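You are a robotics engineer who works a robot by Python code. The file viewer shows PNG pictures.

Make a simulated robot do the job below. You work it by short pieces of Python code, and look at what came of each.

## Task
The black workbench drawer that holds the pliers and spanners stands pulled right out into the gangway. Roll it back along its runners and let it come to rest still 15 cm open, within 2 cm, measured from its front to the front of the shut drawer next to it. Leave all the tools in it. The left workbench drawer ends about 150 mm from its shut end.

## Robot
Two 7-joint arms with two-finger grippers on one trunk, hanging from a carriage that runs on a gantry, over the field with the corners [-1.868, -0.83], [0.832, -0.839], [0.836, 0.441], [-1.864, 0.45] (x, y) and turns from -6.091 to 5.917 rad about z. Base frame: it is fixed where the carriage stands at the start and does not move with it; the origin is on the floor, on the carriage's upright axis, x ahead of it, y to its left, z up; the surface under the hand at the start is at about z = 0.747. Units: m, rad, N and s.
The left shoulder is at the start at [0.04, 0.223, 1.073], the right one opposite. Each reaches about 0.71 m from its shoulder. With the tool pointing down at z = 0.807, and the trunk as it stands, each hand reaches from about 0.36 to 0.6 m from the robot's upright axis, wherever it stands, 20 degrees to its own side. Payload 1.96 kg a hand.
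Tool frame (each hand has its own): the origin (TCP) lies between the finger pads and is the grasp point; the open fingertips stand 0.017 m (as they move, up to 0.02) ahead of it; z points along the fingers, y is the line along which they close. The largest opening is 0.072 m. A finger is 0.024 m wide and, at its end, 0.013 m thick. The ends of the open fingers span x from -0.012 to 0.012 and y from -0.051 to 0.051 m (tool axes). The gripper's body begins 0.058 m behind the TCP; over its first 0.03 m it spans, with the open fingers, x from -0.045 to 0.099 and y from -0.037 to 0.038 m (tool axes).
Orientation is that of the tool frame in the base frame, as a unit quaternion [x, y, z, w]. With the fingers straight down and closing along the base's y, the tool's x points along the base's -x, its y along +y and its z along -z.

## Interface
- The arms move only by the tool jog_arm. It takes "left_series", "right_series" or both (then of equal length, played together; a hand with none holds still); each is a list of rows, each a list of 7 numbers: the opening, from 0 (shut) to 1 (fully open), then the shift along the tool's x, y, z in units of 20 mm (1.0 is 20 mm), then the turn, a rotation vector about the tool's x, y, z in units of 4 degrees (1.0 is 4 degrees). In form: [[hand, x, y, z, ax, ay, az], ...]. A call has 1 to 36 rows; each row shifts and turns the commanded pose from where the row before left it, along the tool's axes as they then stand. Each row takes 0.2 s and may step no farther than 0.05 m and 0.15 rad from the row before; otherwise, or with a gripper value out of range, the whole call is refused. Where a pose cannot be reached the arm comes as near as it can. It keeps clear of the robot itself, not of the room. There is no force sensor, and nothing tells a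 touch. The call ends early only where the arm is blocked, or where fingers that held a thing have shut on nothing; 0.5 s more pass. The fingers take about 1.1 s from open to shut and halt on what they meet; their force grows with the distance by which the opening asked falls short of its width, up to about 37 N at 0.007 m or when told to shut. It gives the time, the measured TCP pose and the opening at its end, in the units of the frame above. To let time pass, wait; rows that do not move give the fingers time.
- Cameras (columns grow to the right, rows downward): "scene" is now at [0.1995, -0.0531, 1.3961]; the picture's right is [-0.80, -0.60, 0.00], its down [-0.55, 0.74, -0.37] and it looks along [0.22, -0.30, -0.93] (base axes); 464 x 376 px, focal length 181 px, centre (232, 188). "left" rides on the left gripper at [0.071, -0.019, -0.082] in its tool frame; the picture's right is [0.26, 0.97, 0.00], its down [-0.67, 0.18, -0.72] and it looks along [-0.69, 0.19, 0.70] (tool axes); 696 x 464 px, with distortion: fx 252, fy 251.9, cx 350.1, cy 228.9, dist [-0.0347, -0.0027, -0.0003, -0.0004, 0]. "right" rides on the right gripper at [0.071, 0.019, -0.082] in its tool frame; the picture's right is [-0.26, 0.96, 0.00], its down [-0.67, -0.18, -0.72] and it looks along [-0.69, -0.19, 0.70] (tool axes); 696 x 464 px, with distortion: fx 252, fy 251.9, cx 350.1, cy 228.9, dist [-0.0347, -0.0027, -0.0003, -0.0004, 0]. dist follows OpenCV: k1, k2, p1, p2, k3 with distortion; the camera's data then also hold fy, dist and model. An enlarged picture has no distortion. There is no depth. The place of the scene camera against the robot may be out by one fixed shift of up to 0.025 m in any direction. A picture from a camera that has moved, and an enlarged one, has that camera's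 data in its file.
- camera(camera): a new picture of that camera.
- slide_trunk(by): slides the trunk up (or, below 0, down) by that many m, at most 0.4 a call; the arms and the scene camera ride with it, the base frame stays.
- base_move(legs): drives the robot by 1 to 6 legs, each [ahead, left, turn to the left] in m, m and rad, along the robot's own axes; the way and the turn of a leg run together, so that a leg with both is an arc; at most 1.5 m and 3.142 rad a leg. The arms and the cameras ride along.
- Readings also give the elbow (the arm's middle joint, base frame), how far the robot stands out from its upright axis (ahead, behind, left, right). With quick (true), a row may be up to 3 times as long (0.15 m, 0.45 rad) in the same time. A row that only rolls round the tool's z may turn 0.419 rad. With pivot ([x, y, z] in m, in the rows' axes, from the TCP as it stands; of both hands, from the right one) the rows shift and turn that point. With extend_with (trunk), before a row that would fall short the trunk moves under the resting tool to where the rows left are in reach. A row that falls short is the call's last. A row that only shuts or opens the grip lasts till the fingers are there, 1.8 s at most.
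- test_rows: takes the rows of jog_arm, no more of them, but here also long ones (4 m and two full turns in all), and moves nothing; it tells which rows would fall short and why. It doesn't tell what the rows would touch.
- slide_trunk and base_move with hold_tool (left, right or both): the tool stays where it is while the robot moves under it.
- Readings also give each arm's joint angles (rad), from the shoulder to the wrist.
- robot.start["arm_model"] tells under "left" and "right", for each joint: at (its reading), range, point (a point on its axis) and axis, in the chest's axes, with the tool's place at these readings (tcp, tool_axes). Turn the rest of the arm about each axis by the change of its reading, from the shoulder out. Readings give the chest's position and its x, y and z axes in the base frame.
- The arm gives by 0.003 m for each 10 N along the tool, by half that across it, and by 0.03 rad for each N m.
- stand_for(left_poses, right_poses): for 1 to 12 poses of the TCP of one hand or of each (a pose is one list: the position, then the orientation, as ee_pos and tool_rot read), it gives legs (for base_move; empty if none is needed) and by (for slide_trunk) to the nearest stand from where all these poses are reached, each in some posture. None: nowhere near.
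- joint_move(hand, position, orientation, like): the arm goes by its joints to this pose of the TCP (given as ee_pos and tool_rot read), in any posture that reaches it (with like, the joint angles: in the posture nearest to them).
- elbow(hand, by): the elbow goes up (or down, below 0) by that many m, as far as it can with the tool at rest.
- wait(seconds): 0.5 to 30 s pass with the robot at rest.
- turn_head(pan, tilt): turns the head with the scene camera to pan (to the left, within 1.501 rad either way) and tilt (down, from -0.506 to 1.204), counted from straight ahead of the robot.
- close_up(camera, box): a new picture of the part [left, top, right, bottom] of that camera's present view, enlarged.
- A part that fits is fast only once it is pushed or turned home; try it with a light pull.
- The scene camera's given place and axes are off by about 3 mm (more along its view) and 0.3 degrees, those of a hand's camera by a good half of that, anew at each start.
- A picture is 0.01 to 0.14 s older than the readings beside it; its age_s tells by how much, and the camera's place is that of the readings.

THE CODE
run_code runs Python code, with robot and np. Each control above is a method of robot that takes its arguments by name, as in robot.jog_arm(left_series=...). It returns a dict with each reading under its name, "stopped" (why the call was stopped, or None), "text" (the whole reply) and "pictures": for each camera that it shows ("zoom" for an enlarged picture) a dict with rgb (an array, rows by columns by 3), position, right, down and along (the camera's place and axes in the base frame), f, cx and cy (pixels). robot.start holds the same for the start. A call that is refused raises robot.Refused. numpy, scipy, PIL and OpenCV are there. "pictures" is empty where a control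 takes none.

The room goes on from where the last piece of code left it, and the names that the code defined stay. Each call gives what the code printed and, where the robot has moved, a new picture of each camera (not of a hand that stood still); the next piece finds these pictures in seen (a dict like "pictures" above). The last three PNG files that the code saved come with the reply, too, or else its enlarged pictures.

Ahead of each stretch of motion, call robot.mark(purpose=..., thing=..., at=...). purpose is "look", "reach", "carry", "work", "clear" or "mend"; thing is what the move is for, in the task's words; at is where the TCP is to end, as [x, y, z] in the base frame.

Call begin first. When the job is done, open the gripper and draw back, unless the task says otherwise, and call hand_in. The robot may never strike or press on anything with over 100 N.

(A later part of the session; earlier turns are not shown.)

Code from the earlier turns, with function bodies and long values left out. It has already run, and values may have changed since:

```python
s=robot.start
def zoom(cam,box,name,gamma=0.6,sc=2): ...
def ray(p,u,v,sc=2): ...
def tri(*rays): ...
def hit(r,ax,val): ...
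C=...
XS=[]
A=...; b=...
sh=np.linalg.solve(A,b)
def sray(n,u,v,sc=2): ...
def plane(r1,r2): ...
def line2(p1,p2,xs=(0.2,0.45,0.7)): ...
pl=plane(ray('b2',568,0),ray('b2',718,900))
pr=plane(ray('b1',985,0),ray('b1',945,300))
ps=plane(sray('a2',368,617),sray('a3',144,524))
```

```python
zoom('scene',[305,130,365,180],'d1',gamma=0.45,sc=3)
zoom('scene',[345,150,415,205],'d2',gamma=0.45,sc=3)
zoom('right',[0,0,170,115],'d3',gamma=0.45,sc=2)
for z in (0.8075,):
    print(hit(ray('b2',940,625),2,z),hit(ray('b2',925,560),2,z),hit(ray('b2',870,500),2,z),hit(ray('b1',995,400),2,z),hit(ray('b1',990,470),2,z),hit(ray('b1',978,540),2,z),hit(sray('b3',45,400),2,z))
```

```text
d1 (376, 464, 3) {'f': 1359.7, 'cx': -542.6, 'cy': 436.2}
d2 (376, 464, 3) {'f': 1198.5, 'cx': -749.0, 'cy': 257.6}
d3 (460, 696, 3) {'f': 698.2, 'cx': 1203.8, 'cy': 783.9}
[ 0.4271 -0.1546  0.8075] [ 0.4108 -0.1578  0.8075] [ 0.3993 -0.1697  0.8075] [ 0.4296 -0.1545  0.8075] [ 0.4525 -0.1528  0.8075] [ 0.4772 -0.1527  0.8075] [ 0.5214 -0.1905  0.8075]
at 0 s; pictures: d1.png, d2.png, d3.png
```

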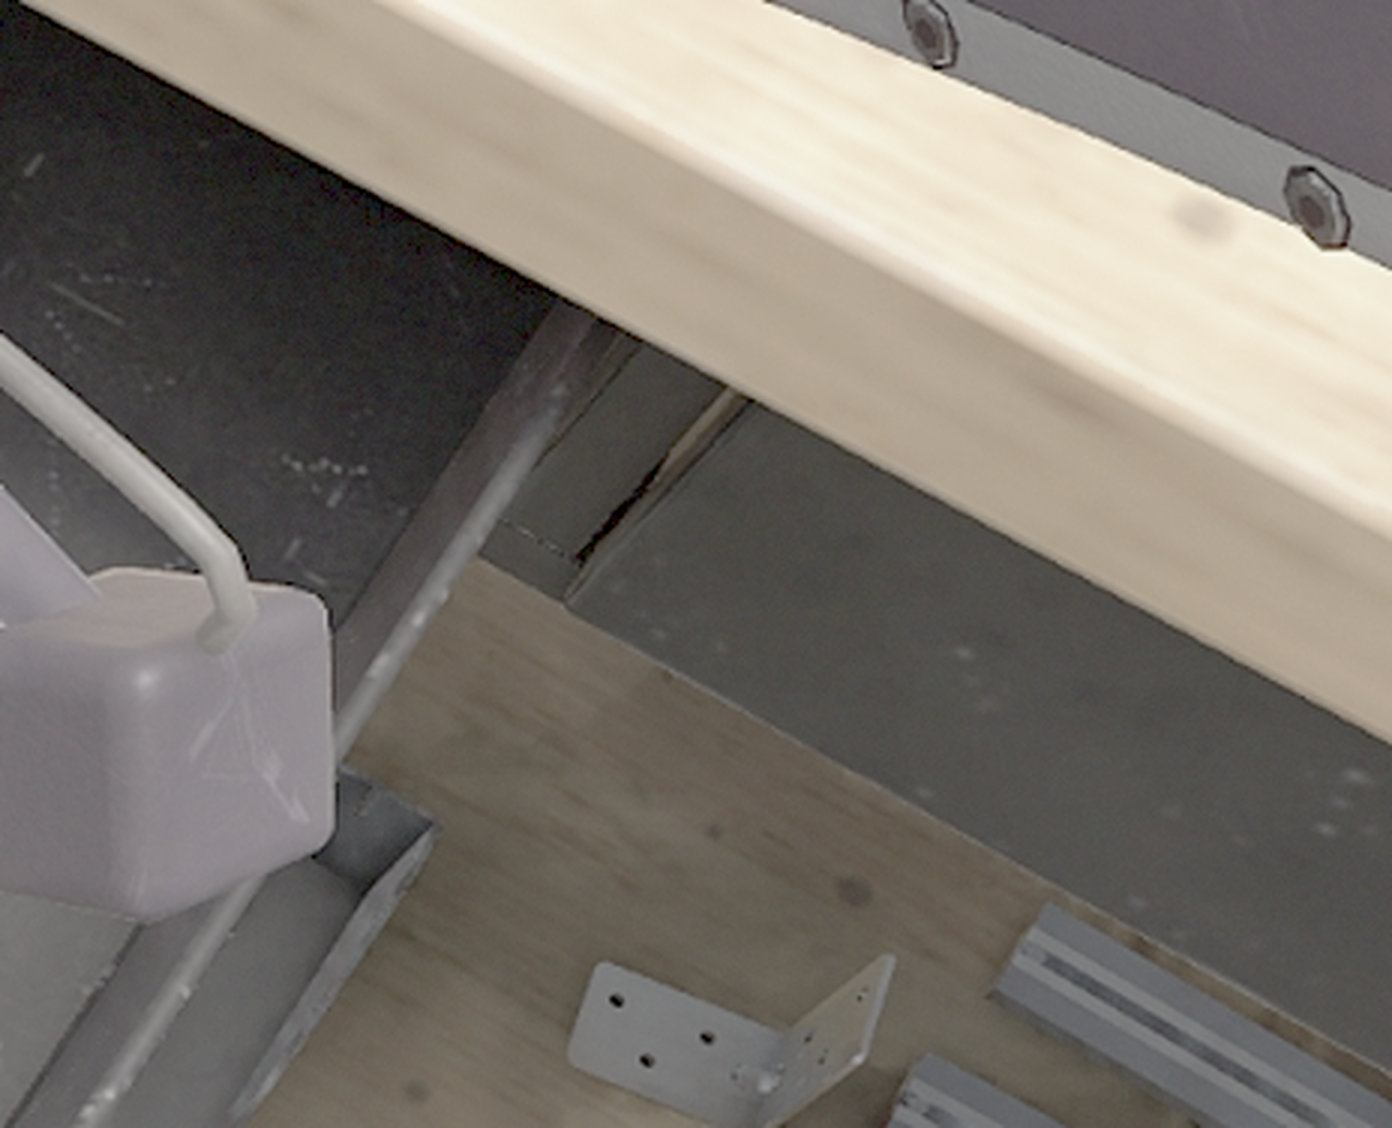

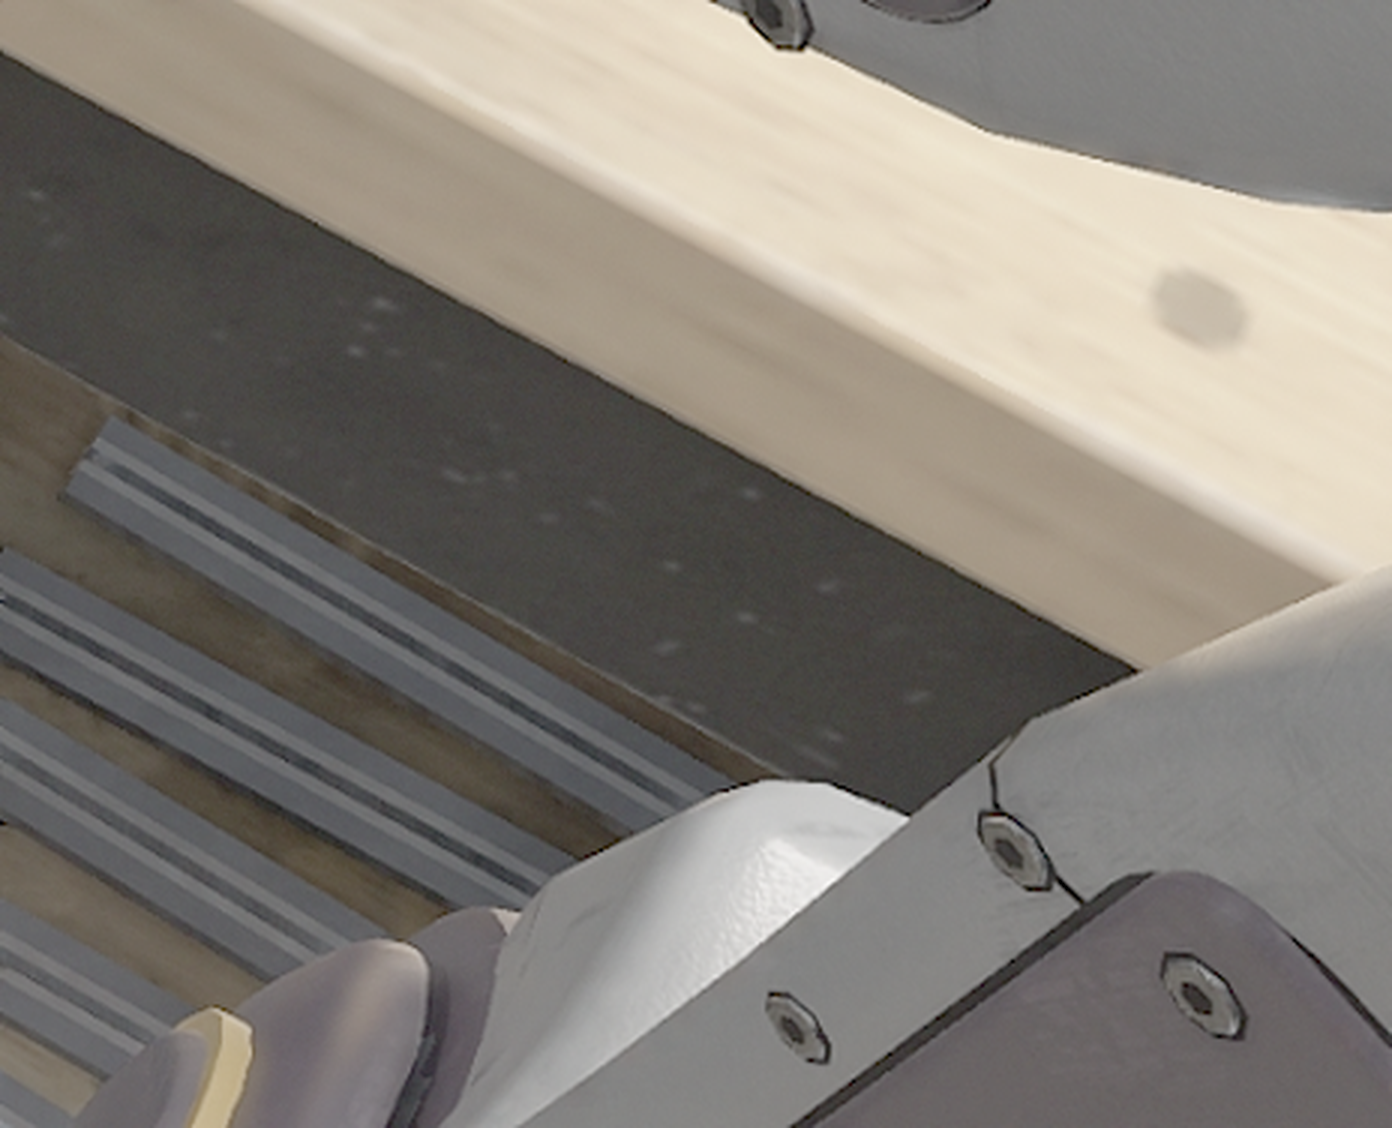

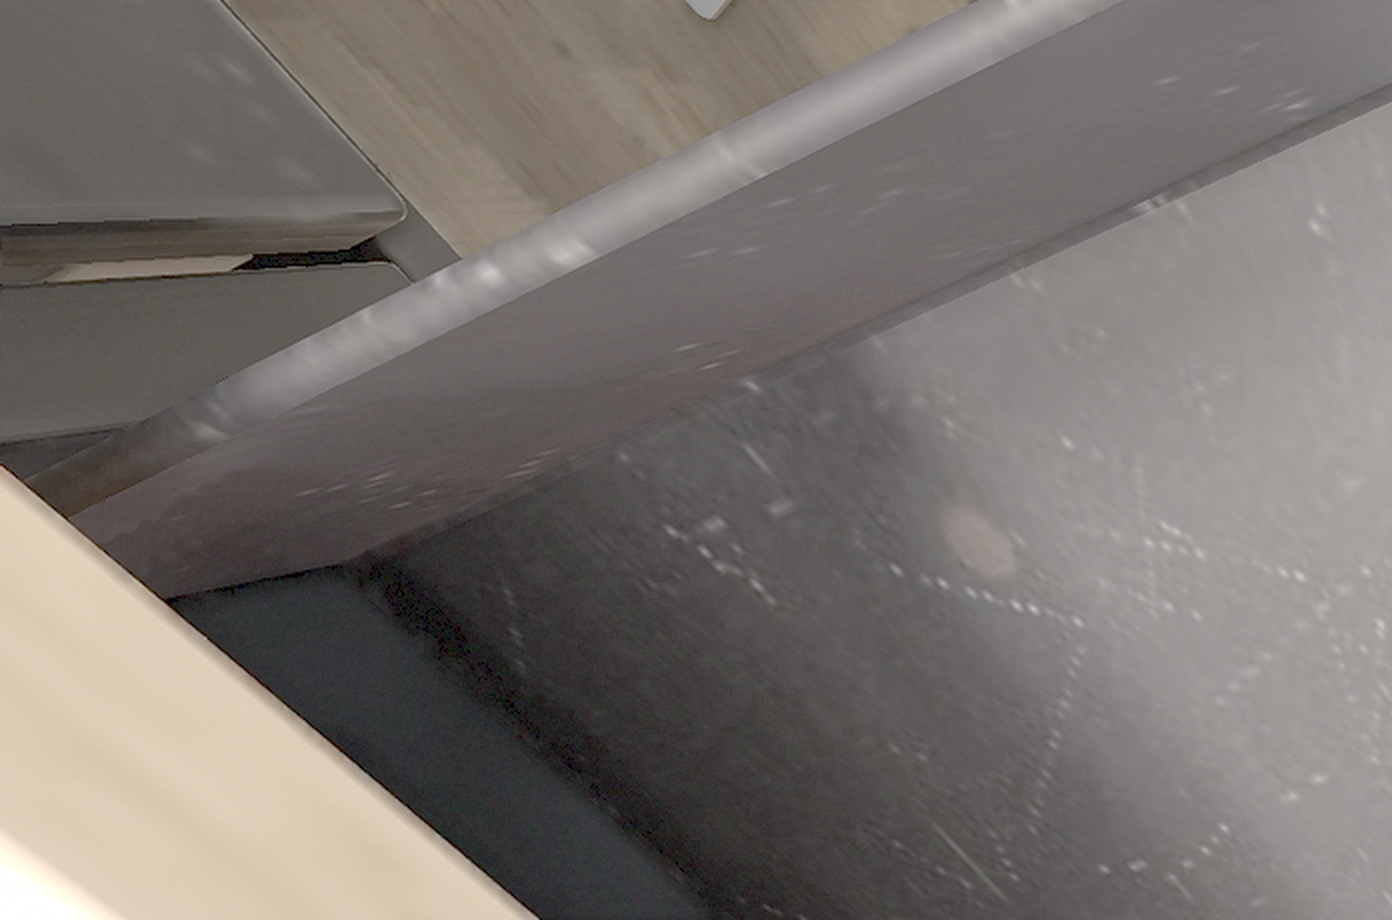

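```python
for z in (0.74,0.748,0.756):
    print(z,hit(ray('d3',405,211),2,z),hit(ray('d3',222,0),2,z),hit(sray('d1',566,605,3),2,z),hit(sray('d1',1391,1075,3),2,z),hit(sray('d2',780,780,3),2,z))
print(tri(ray('d3',405,211),sray('d1',566,605,3)))
from scipy.spatial.transform import Rotation as R, Slerp
def rows_for(p0,R0,poses):
    rows=[];p=np.array(p0,float);Rc=R0
    for g,pn,Rn in poses:
        d=Rc.inv().apply(np.array(pn)-p)/0.02
        w=np.degrees((Rc.inv()*Rn).as_rotvec())/4
        rows.append([float(g),*map(float,d),*map(float,w)]);p=np.array(pn,float);Rc=Rn
    return rows
Rd=R.from_quat([0,1,0,0])
p0=np.array(s['right_ee_pos']);R0=R.from_quat(s['right_tool_rot'])
H=np.array([0.458,-0.154,0.8075])
for t in (0,15,25,35,50):
    Rt=R.from_euler('x',-t,degrees=True)*Rd
    z=Rt.apply([0,0,1])
    rows=rows_for(p0,R0,[(0.4,H-0.09*z,Rt),(0.4,H,Rt),(0.4,H+[0,-0.12,0],Rt),(0.4,H+[0,-0.245,0],Rt),(0.4,H+[0,-0.245,0]-0.12*z,Rt)])
    print(t,z,robot.test_rows(right_series=rows)['text'])
```

```text
0.74 [ 0.1187 -0.5954  0.74  ] [ 0.0955 -0.5935  0.74  ] [ 0.1201 -0.5958  0.74  ] [-0.0358 -0.5942  0.74  ] [-0.109  -0.5925  0.74  ]
0.748 [ 0.1207 -0.5874  0.748 ] [ 0.098  -0.5855  0.748 ] [ 0.1211 -0.5888  0.748 ] [-0.0328 -0.5872  0.748 ] [-0.1051 -0.5856  0.748 ]
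0.756 [ 0.1227 -0.5794  0.756 ] [ 0.1006 -0.5776  0.756 ] [ 0.1221 -0.5819  0.756 ] [-0.0298 -0.5803  0.756 ] [-0.1012 -0.5787  0.756 ]
(array([ 0.1205, -0.5903,  0.7457]), [0.0006, 0.0006])
0 [ 0.  0. -1.] every row is in reach
15 [ 0.     -0.2588 -0.9659] right hand would fall short: row 1, 2 (row 1: the arm would meet the other arm; short by 0.025 m and 0.017 rad; another posture of the arm reaches the last pose; with extend_with the robot looks for a place from which the rows are in reach)
25 [ 0.     -0.4226 -0.9063] right hand would fall short: row 1, 2, 3 (row 1: the arm would meet the robot's body; short by 0.091 m and 0.14 rad; another posture of the arm reaches the last pose; with extend_with the robot looks for a place from which the rows are in reach)
35 [ 0.     -0.5736 -0.8192] right hand would fall short: row 1, 2, 3 (row 1: the arm would meet the robot's body; short by 0.263 m and 0.559 rad; another posture of the arm reaches the last pose; with extend_with the robot looks for a place from which the rows are in reach)
50 [ 0.     -0.766  -0.6428] right hand would fall short: row 1, 2, 3, 4 (row 1: the arm would meet the robot's body; short by 0.294 m and 0.838 rad; another posture of the arm reaches the last pose; with extend_with the robot looks for a place from which the rows are in reach)
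at 0 s; pictures: scene
```

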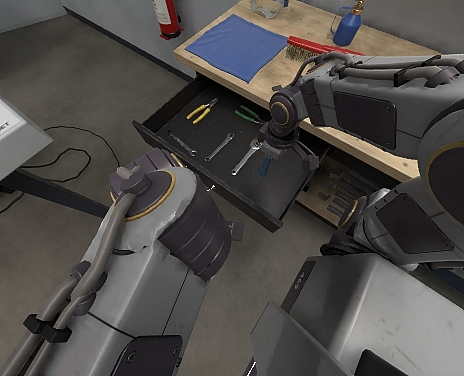

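```python
pr_=s['pictures']['right']
for uv in [(478,160),(485,220),(487,250),(503,290),(506,320),(447,313),(436,200),(435,250),(254,334),(222,335),(232,290),(236,215)]:
    X=hit(ray(pr_,*uv,sc=1),0,0.2688-0.012)-p0; print(uv,X)
def path(wps,Rs,Re,gs,ge,n):
    # Bezier through control points with smooth timing
    wps=np.array(wps,float);tt=np.linspace(0,1,400)
    from math import comb
    k=len(wps)-1
    B=sum(comb(k,i)*((1-tt)**(k-i)*tt**i)[:,None]*wps[i] for i in range(k+1))
    L=np.r_[0,np.cumsum(np.linalg.norm(np.diff(B,axis=0),axis=1))]
    sl=Slerp([0,1],R.concatenate([Rs,Re]));out=[]
    for i in range(1,n+1):
        u=i/n;u=u*u*(3-2*u)
        out.append((gs+(ge-gs)*min(1,i/n*1.4),np.array([np.interp(u*L[-1],L,B[:,j]) for j in range(3)]),sl(u)))
    return out
for t in (0,5,8,10):
    Rt=R.from_euler('x',-t,degrees=True)*Rd;z=Rt.apply([0,0,1])
    pre=H-0.075*z
    ps=path([p0,[pre[0]-0.02,pre[1]-0.02,0.96],pre],R0,Rt,1,0.39,10)
    rows=rows_for(p0,R0,ps+[(0.39,H,Rt),(0.39,H+[0,-0.12,0],Rt),(0.39,H+[0,-0.245,0],Rt),(0.39,H+[0,-0.245,0]-0.14*z,Rt)])
    print(t,robot.test_rows(right_series=rows)['text'])
```

```text
(478, 160) [-0.012   0.0528 -0.0031]
(485, 220) [-0.012   0.0444  0.0273]
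(487, 250) [-0.012   0.0411  0.0381]
(503, 290) [-0.012   0.0404  0.0502]
(506, 320) [-0.012   0.0383  0.0574]
(447, 313) [-0.012   0.0265  0.054 ]
(436, 200) [-0.012   0.0331  0.0144]
(435, 250) [-0.012   0.028   0.0352]
(254, 334) [-0.012  -0.0244  0.0537]
(222, 335) [-0.012 -0.035  0.053]
(232, 290) [-0.012  -0.0371  0.0381]
(236, 215) [-0.012  -0.0501 -0.002 ]
0 every row is in reach
5 every row is in reach
8 every row is in reach
10 every row is in reach
at 0 s; pictures: scene
```

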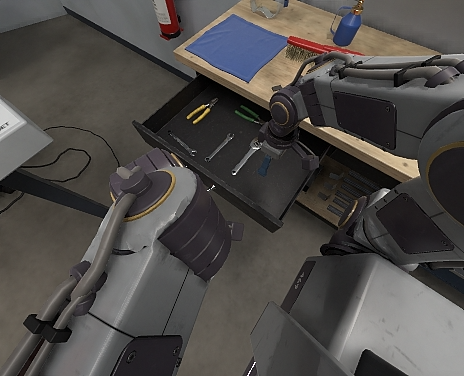

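```python
Rt=R.from_euler('x',-6,degrees=True)*Rd;zt=Rt.apply([0,0,1])
pre=H-0.075*zt
ps=path([p0,[pre[0]-0.015,pre[1]-0.015,0.96],pre],R0,Rt,1,0.39,11)
robot.mark(purpose='reach',thing='handle of the open workbench drawer',at=H.tolist())
r=robot.jog_arm(right_series=rows_for(p0,R0,ps));print(r['text'])
zoom('right',[220,100,480,340],'e1',gamma=0.7)
zoom('scene',[160,140,250,215],'e2',gamma=0.7)
```

```text
clock: 2.8
left_ee_pos: [0.3077, -0.0477, 1.0385]
left_tool_rot: [0.0, 1.0, 0.0, 0.0]
left_grip_width: 0.0722
left_joint angles: [2.602, -0.157, 1.166, 1.543, 0.948, -1.028, 0.255]
left_elbow: [0.1776, 0.1604, 1.2857]
right_ee_pos: [0.4564, -0.1453, 0.882]
right_tool_rot: [0.003, 0.999, -0.05, -0.003]
right_grip_width: 0.0286
right_joint angles: [2.32, -0.258, 0.037, 1.501, -0.073, -0.822, 0.272]
right_elbow: [0.2426, -0.1564, 1.2238]
right joints allow a turn about the tool's z of: [3.491, -1.222]
trunk travel left (down, up): [-0.396, 0.444]
robot x, y, heading: [-0.0017, -0.0017, 0.001]
stands out: [0.503, 0.094, 0.281, 0.285]
chest position: [-0.0005, 0.0006, 1.0723]
chest axes: [[1.0, 0.0, 0.0], [0.0, 1.0, 0.0], [0.0, 0.0, 1.0]]
head pan, tilt: [-0.93, 1.187]
e1 (460, 696, 3) {'f': 473.4, 'cx': 347.8, 'cy': 246.9}
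e2 (376, 464, 3) {'f': 906.5, 'cx': 367.4, 'cy': 240.6}
at 3 s; pictures: scene, right, e1.png, e2.png
```

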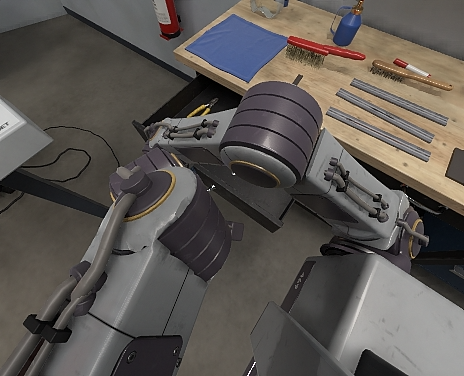

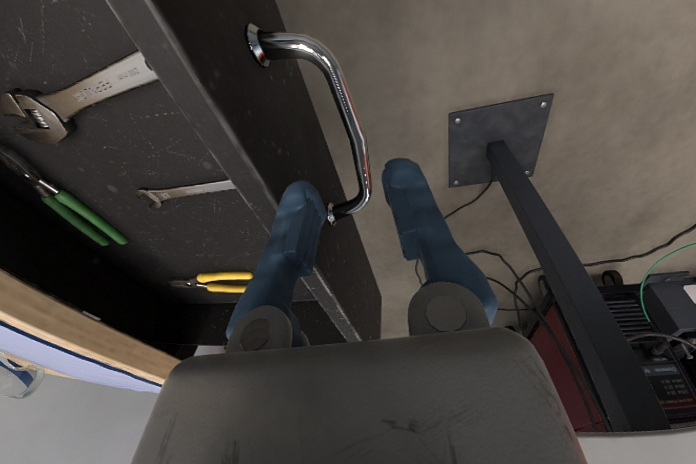

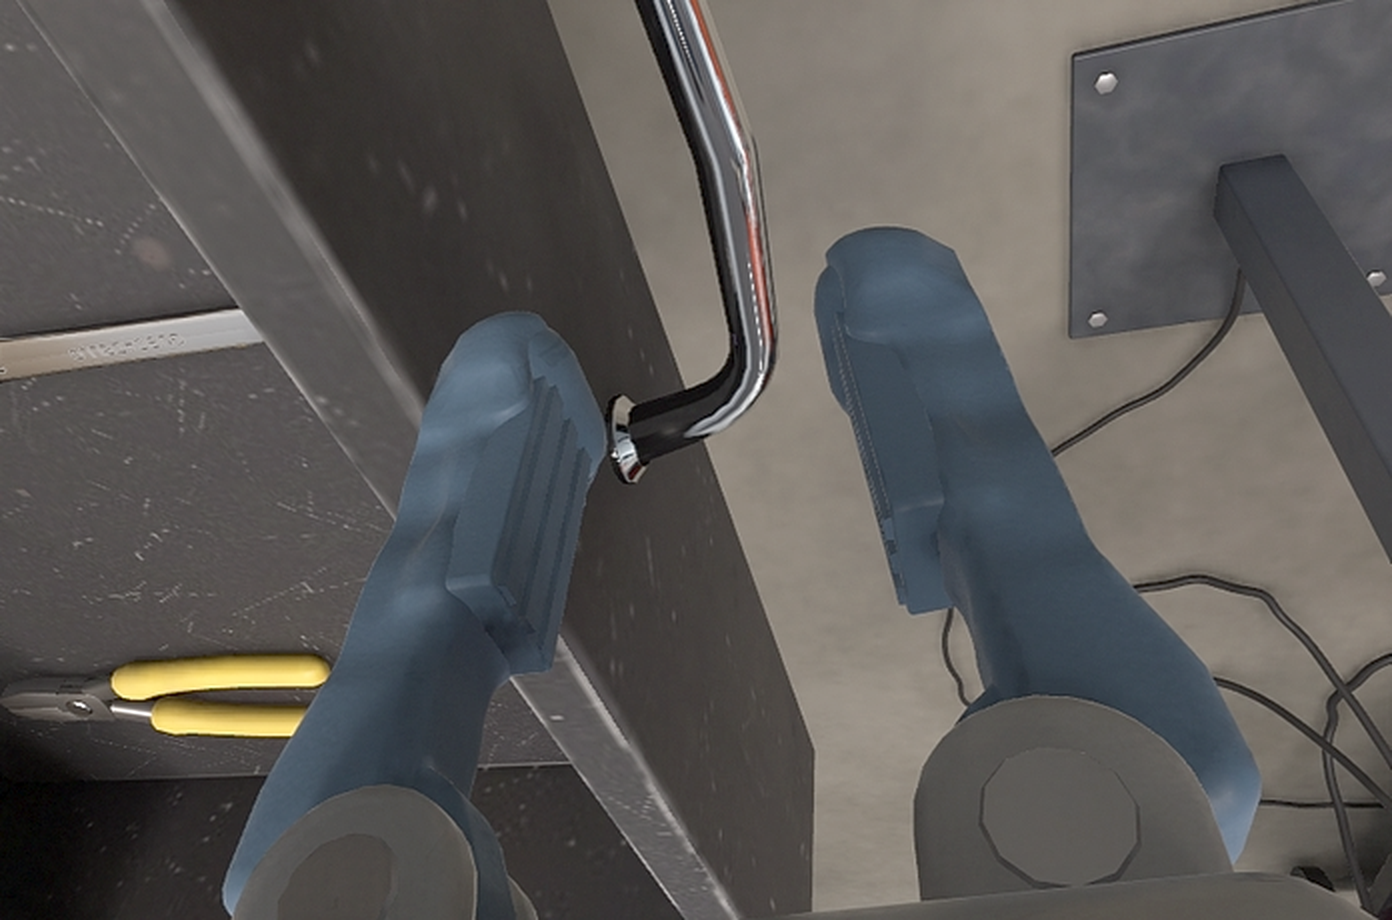

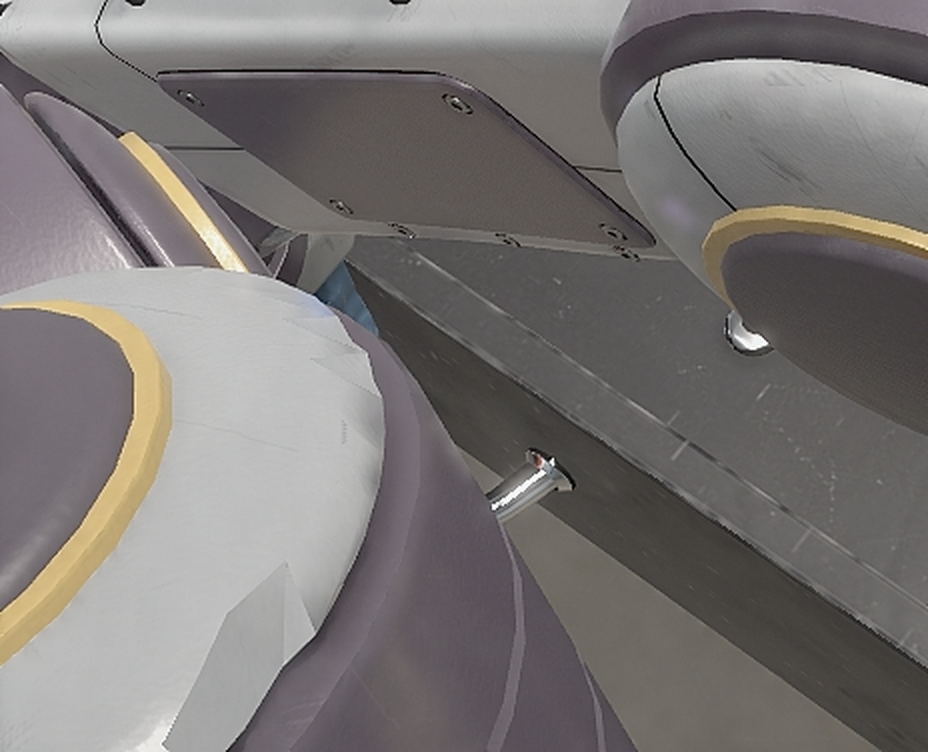

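```python
q=seen['right']
print('near base',tri(ray(q,256,45,1),ray('b2',770,453)),tri(ray(q,256,45,1),sray('b3',343,611)))
print('far base',tri(ray('e1',624,440),sray('b3',45,400)))
print('pivot',tri(ray('e1',80,707),ray('c1',419,589),ray('c2',347,356)),'spot',tri(ray('e1',151,252),ray('b1',330,526),ray('b2',371,546)))
for z in(0.805,0.8075):
    print(z,hit(ray('e1',672,0),2,z),hit(ray('e1',727,160),2,z),hit(ray('e1',752,340),2,z),hit(ray('e1',624,440),2,z),hit(ray(q,256,45,1),2,z))
pb=plane(ray('e1',548,0),ray('e1',814,750));pbl=plane(ray('b2',828,0),ray('b2',863,640));line2(pb,pbl)
print(hit(ray('e1',814,750),1,-0.193))
```

```text
near base (array([ 0.3972, -0.1927,  0.801 ]), [0.0007, 0.0007]) (array([ 0.3972, -0.1933,  0.7978]), [0.0001, 0.0001])
far base (array([ 0.5234, -0.191 ,  0.8043]), [0.0005, 0.0005])
pivot (array([ 0.6773, -0.5181,  0.7628]), [0.0006, 0.001, 0.0012]) spot (array([ 0.4797, -0.3233,  0.7505]), [0.0007, 0.0006, 0.0011])
0.805 [ 0.4346 -0.1522  0.805 ] [ 0.462  -0.1503  0.805 ] [ 0.5009 -0.1549  0.805 ] [ 0.5231 -0.1902  0.805 ] [ 0.3968 -0.1901  0.805 ]
0.8075 [ 0.4338 -0.1517  0.8075] [ 0.4608 -0.1498  0.8075] [ 0.4991 -0.1543  0.8075] [ 0.5209 -0.1891  0.8075] [ 0.3967 -0.1889  0.8075]
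   [0.2    0.413  2.5405]
   [0.45   0.4109 2.5396]
   [0.7    0.4089 2.5386]
[ 0.774  -0.193   0.7475]
at 3 s; pictures: none, as the robot has not moved
```

```python
G=np.array([0.460,-0.1515,0.805])
robot.mark(purpose='reach',thing='handle of the open workbench drawer',at=G.tolist())
ps=path([pre,G],Rt,Rt,0.39,0.39,6)+[(0.39,G,Rt),(0.0,G,Rt)]
rows=rows_for(pre,Rt,ps); rows[-1]=[0.0,0,0,0,0,0,0]; rows[-2]=[0.39,0,0,0,0,0,0]
r=robot.jog_arm(right_series=rows);print(r['text'])
```

```text
clock: 5.8
left_ee_pos: [0.3077, -0.0481, 1.0386]
left_tool_rot: [0.0, 1.0, 0.0, 0.0]
left_grip_width: 0.0722
left_joint angles: [2.604, -0.157, 1.166, 1.543, 0.948, -1.03, 0.255]
left_elbow: [0.1776, 0.1604, 1.2857]
right_ee_pos: [0.4578, -0.1522, 0.8017]
right_tool_rot: [-0.004, 0.999, -0.052, -0.003]
right_grip_width: 0.0056
right_joint angles: [2.089, -0.243, 0.042, 1.428, 0.023, -0.677, 0.209]
right_elbow: [0.2716, -0.1585, 1.1745]
right joints allow a turn about the tool's z of: [3.665, -0.698]
trunk travel left (down, up): [-0.396, 0.444]
robot x, y, heading: [-0.0017, -0.0017, 0.001]
stands out: [0.504, 0.094, 0.28, 0.285]
chest position: [-0.0005, 0.0002, 1.0723]
chest axes: [[1.0, 0.0, -0.0001], [0.0, 1.0, -0.0003], [0.0001, 0.0003, 1.0]]
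head pan, tilt: [-0.93, 1.187]
at 6 s; pictures: scene, right
```

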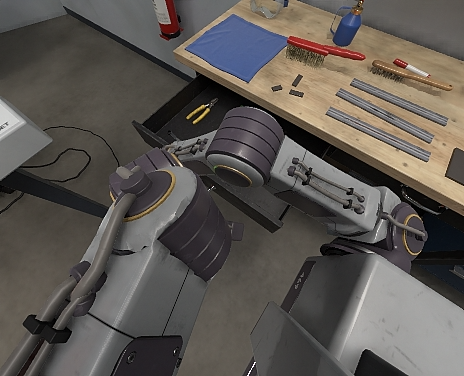

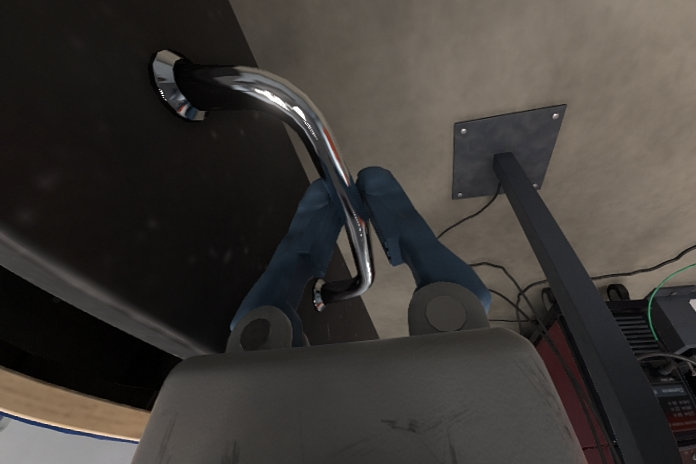

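```python
zoom('scene',[385,165,460,225],'f1',gamma=0.5,sc=3)
zoom('scene',[250,170,330,240],'f2',gamma=0.6,sc=2)
print(hit(sray('a3',222,533),2,0.85),hit(sray('a3',715,115),2,0.85))
print(hit(sray('a3',345,617),2,0.752),hit(sray('a3',800,208),2,0.752))
print(hit(sray('a2',378,553),2,0.85),hit(sray('a2',730,3),2,0.85))
print(hit(ray('c1',315,691),2,0.752),hit(ray('c1',1070,595),2,0.752))
print(hit(ray('c2',240,474),2,0.752),hit(ray('c2',1197,619),2,0.752))
print(hit(ray('d3',1120,0),2,0.85),hit(ray('d3',72,518),2,0.85))
```

```text
f1 (376, 464, 3) {'f': 1118.6, 'cx': -946.6, 'cy': 144.7}
f2 (376, 464, 3) {'f': 971.2, 'cx': -79.5, 'cy': 96.7}
[ 0.7532 -0.2153  0.85  ] [ 0.7526 -0.5493  0.85  ]
[ 0.7642 -0.2481  0.752 ] [ 0.7634 -0.6134  0.752 ]
[ 0.1496 -0.2137  0.85  ] [ 0.1501 -0.4243  0.85  ]
[ 0.7673 -0.6062  0.752 ] [ 0.7696 -0.2782  0.752 ]
[ 0.7665 -0.6005  0.752 ] [ 0.7647 -0.2722  0.752 ]
[ 0.154  -0.3981  0.85  ] [ 0.1537 -0.5575  0.85  ]
at 6 s; pictures: f1.png, f2.png
```

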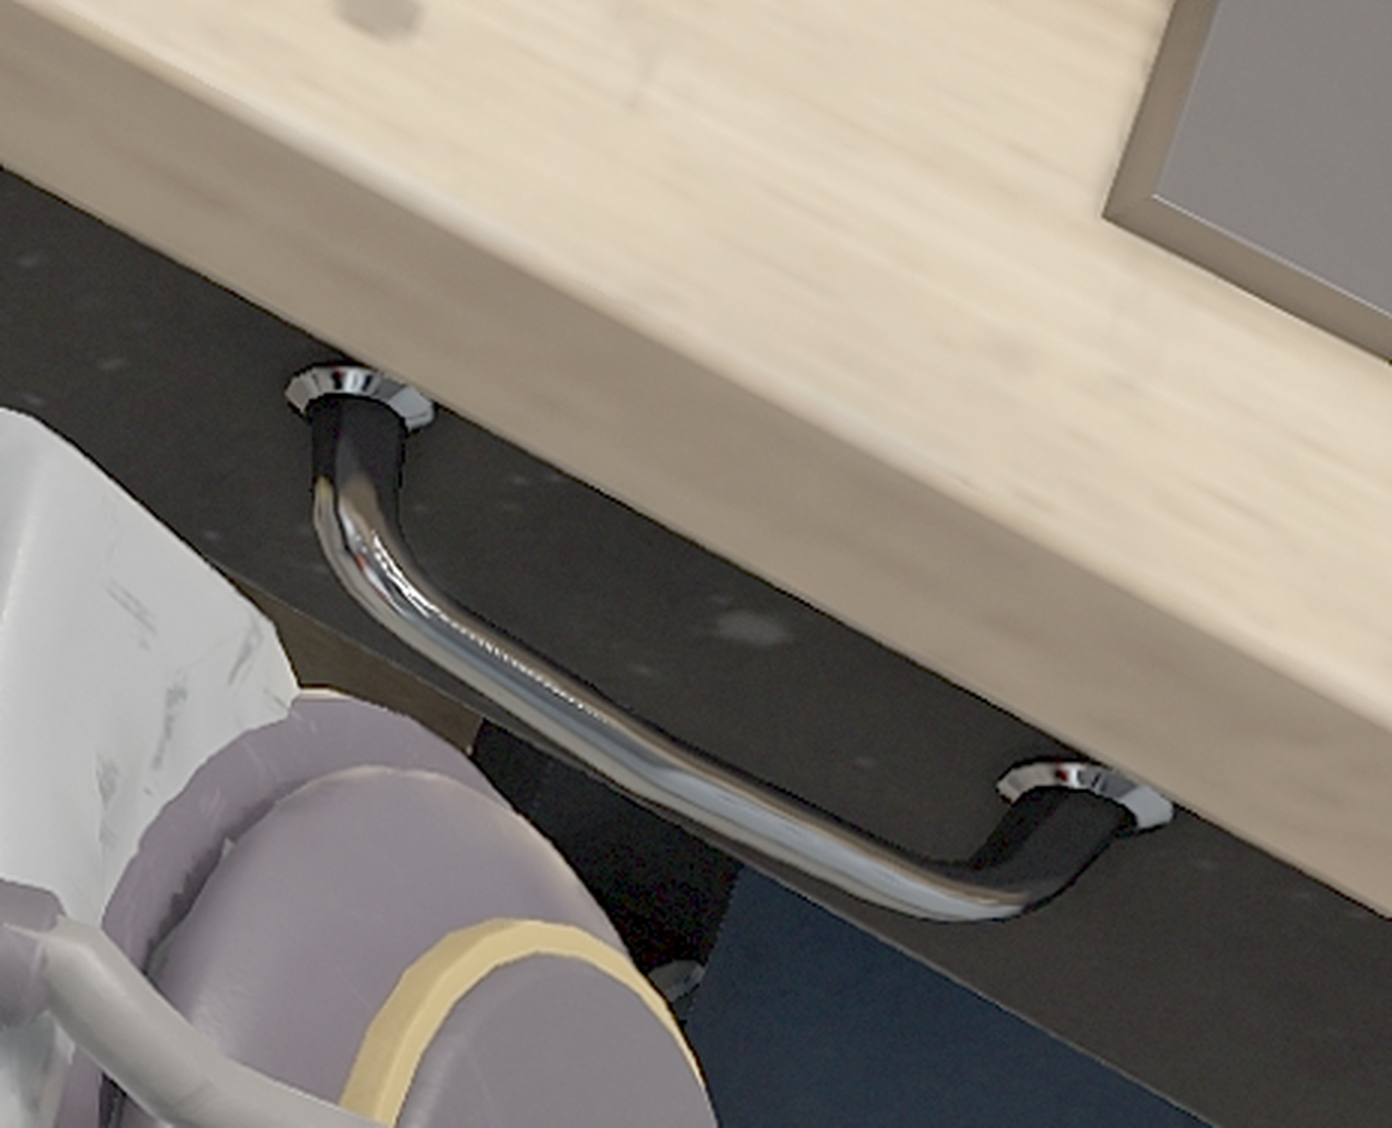

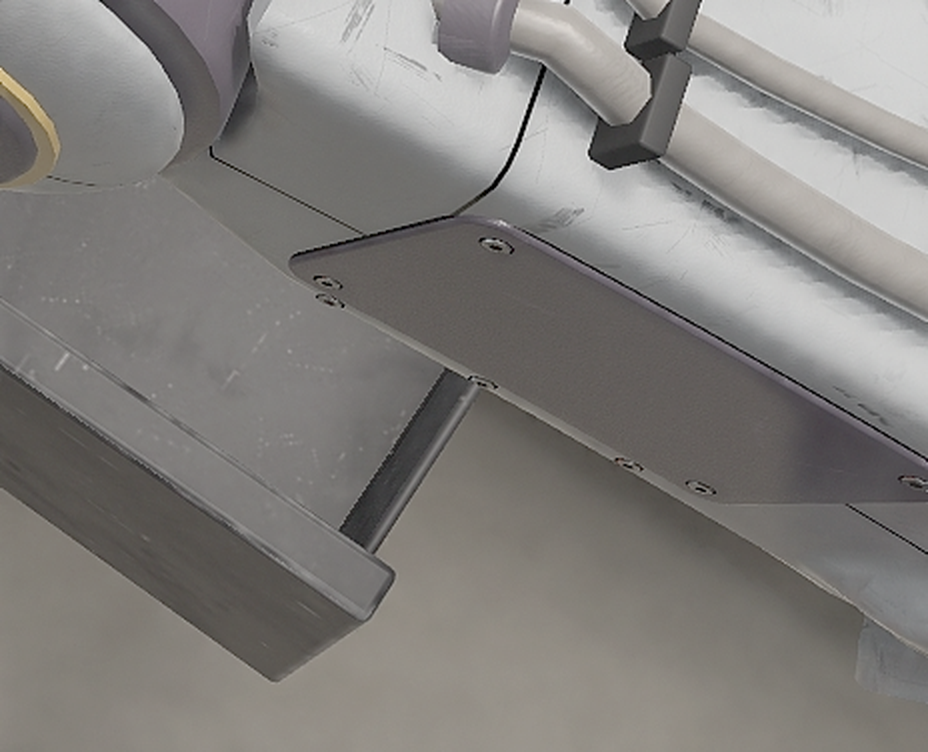

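```python
for z in(0.80,0.805,0.81):
    a=hit(sray('f1',361,397,3),2,z);b=hit(sray('f1',1086,794,3),2,z);c=hit(sray('b3',344,610),2,z);print(z,a,b,a[0]-b[0],c,c[1]-a[1])
print(hit(sray('f2',275,682),2,0.748),hit(sray('d1',566,605,3),2,0.748))
E=G+[0,-0.244,0]
ps=path([G,E],Rt,Rt,0,0,20)
rows=rows_for(G,Rt,ps)
print(robot.test_rows(right_series=rows)['text'])
```

```text
0.8 [-0.1332 -0.5919  0.8   ] [-0.261  -0.5913  0.8   ] 0.1278 [ 0.3964 -0.1931  0.8   ] 0.3988
0.805 [-0.1303 -0.5871  0.805 ] [-0.257  -0.5866  0.805 ] 0.1267 [ 0.3947 -0.1918  0.805 ] 0.3953
0.81 [-0.1274 -0.5824  0.81  ] [-0.253  -0.5818  0.81  ] 0.1256 [ 0.393  -0.1904  0.81  ] 0.392
[ 0.1443 -0.1924  0.748 ] [ 0.1211 -0.5888  0.748 ]
every row is in reach
at 6 s; pictures: scene
```

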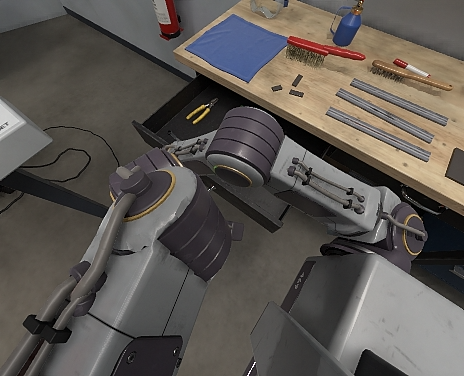

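```python
E=G+[0,-0.247,0]
rows=rows_for(G,Rt,path([G,E],Rt,Rt,0,0,20))
robot.mark(purpose='work',thing='open workbench drawer',at=E.tolist())
r=robot.jog_arm(right_series=rows);print(r['text'])
zoom('scene',[150,60,290,180],'g1',gamma=0.6,sc=3)
```

```text
clock: 10.3
left_ee_pos: [0.3069, -0.0466, 1.0384]
left_tool_rot: [0.0, 1.0, 0.0, 0.0]
left_grip_width: 0.0722
left_joint angles: [2.602, -0.157, 1.166, 1.543, 0.948, -1.028, 0.255]
left_elbow: [0.1776, 0.1604, 1.2857]
right_ee_pos: [0.459, -0.3942, 0.8012]
right_tool_rot: [-0.005, 0.999, -0.049, -0.005]
right_grip_width: 0.0056
right_joint angles: [2.014, 0.209, -0.337, 1.293, -0.154, -0.693, -0.241]
right_elbow: [0.2812, -0.2856, 1.1588]
right joints allow a turn about the tool's z of: [4.363, -3.665]
trunk travel left (down, up): [-0.396, 0.444]
robot x, y, heading: [-0.0017, -0.0017, 0.001]
stands out: [0.504, 0.094, 0.282, 0.427]
chest position: [-0.0009, 0.0016, 1.0731]
chest axes: [[1.0, 0.0001, -0.0006], [-0.0001, 1.0, 0.001], [0.0006, -0.001, 1.0]]
head pan, tilt: [-0.93, 1.187]
g1 (376, 464, 3) {'f': 566.6, 'cx': 269.6, 'cy': 401.1}
at 10 s; pictures: scene, right, g1.png
```

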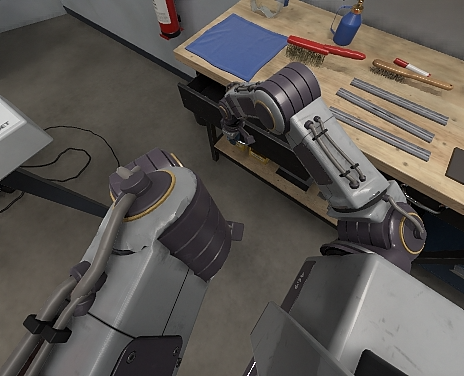

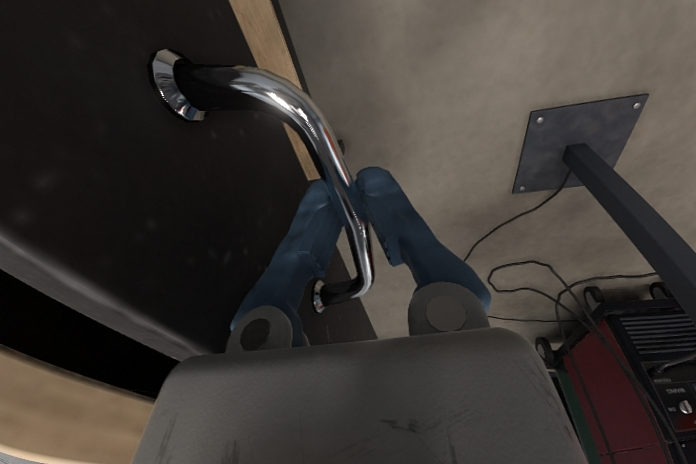

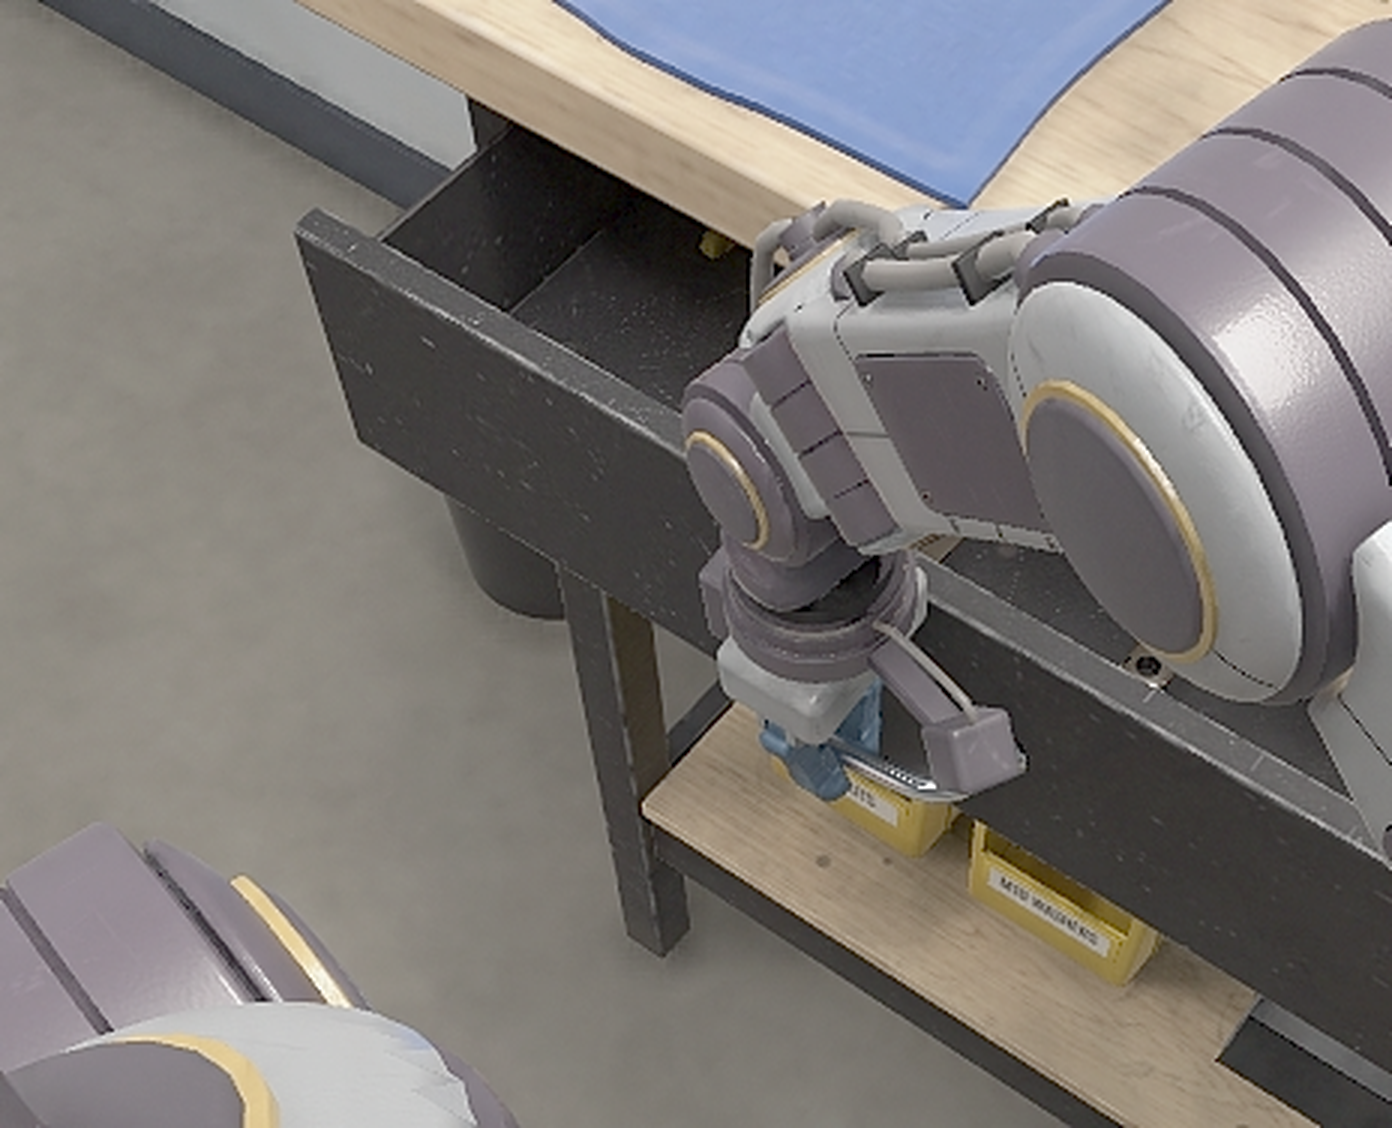

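```python
print(hit(sray('g1',297,234,3),2,0.861),hit(sray('g1',360,441,3),2,0.748),hit(sray('g1',1391,1070,3),2,0.748),hit(sray('g1',1148,666,3),2,0.76))
zoom('scene',[270,140,345,205],'g2',gamma=0.5,sc=3)
```

```text
[ 0.7699 -0.4331  0.861 ] [ 0.7713 -0.4334  0.748 ] [ 0.1974 -0.4341  0.748 ] [ 0.3856 -0.539   0.76  ]
g2 (376, 464, 3) {'f': 1045.9, 'cx': -204.7, 'cy': 277.7}
at 10 s; pictures: g2.png
```

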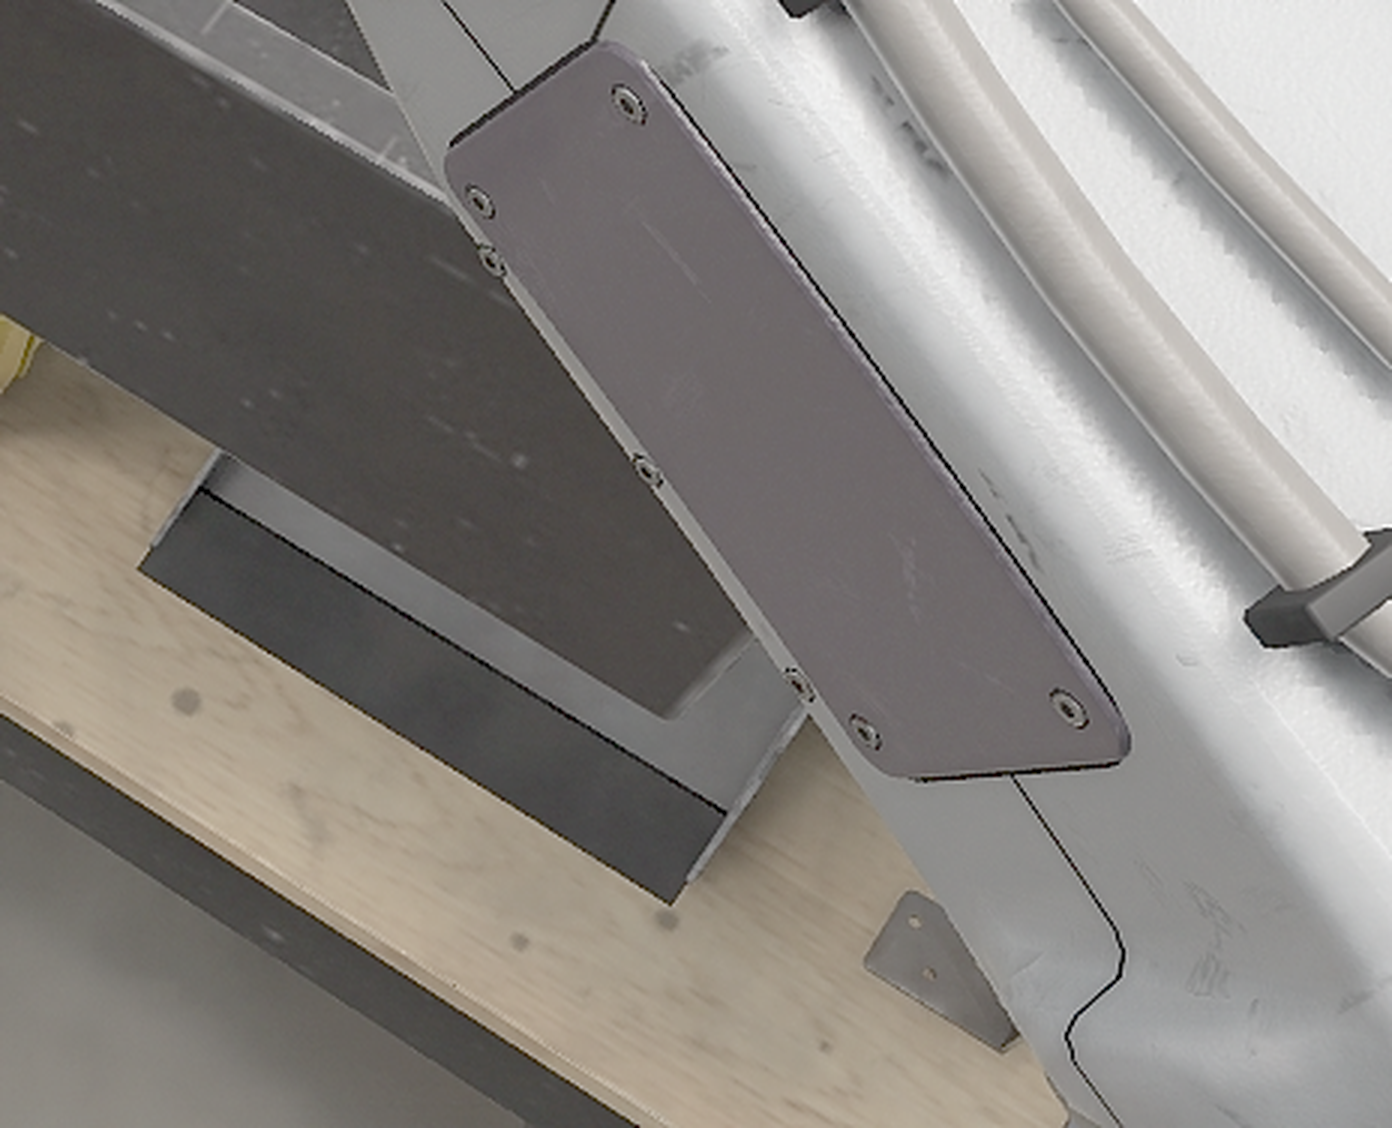

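```python
print(hit(sray('g2',668,720,3),2,0.748))
F=np.array([0.44,-0.33,0.97])
ps=path([E,E+[0,0.008,0.06],E+[0,0.012,0.13],F],Rt,Rt,0.39,0.39,10)
ps=[(0.39 if p[2]<0.885 else 1.0,p,Rr) for g,p,Rr in ps]
for g,p,_ in ps: print(g,p)
rows=[[0.39,0,0,0,0,0,0]]+rows_for(E,Rt,ps)
t=robot.test_rows(right_series=rows)['text'];print(t)
if 'every row' in t:
    robot.mark(purpose='clear',thing='open workbench drawer',at=F.tolist())
    r=robot.jog_arm(right_series=rows);print(r['text'])
    zoom('scene',[270,140,345,205],'h1',gamma=0.5,sc=3)
    zoom('scene',[150,60,290,180],'h2',gamma=0.6,sc=3)
    zoom('right',[0,0,420,380],'h3',gamma=0.5,sc=2)
```

```text
[ 0.1444 -0.4327  0.748 ]
0.39 [ 0.46   -0.3978  0.8102]
0.39 [ 0.46   -0.396   0.8243]
0.39 [ 0.4598 -0.3933  0.8451]
0.39 [ 0.4591 -0.389   0.8702]
1.0 [ 0.4575 -0.3824  0.8971]
1.0 [ 0.4544 -0.3723  0.9227]
1.0 [ 0.4501 -0.359   0.944 ]
1.0 [ 0.4453 -0.345   0.9588]
1.0 [ 0.4415 -0.3342  0.9673]
1.0 [ 0.44 -0.33  0.97]
every row is in reach
clock: 13.4
left_ee_pos: [0.3078, -0.048, 1.0381]
left_tool_rot: [0.0, 1.0, 0.0, 0.0]
left_grip_width: 0.0722
left_joint angles: [2.602, -0.157, 1.166, 1.543, 0.948, -1.028, 0.255]
left_elbow: [0.1788, 0.1575, 1.2844]
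right_ee_pos: [0.4384, -0.3297, 0.9685]
right_tool_rot: [0.0, 0.999, -0.053, 0.001]
right_grip_width: 0.0719
right_joint angles: [2.531, 0.002, -0.325, 1.587, -0.134, -0.934, -0.161]
right_elbow: [0.2075, -0.2327, 1.2726]
right joints allow a turn about the tool's z of: [4.014, -3.491]
trunk travel left (down, up): [-0.396, 0.444]
robot x, y, heading: [-0.0017, -0.0017, 0.001]
stands out: [0.484, 0.094, 0.281, 0.382]
chest position: [-0.0016, 0.001, 1.0741]
chest axes: [[1.0, 0.0, 0.0], [0.0, 1.0, 0.0], [0.0, 0.0, 1.0]]
head pan, tilt: [-0.93, 1.187]
h1 (376, 464, 3) {'f': 1045.9, 'cx': -204.7, 'cy': 277.7}
h2 (376, 464, 3) {'f': 566.6, 'cx': 269.6, 'cy': 401.1}
h3 (460, 696, 3) {'f': 253.7, 'cx': 463.6, 'cy': 284.8}
at 13 s; pictures: scene, right, h1.png, h2.png, h3.png
```

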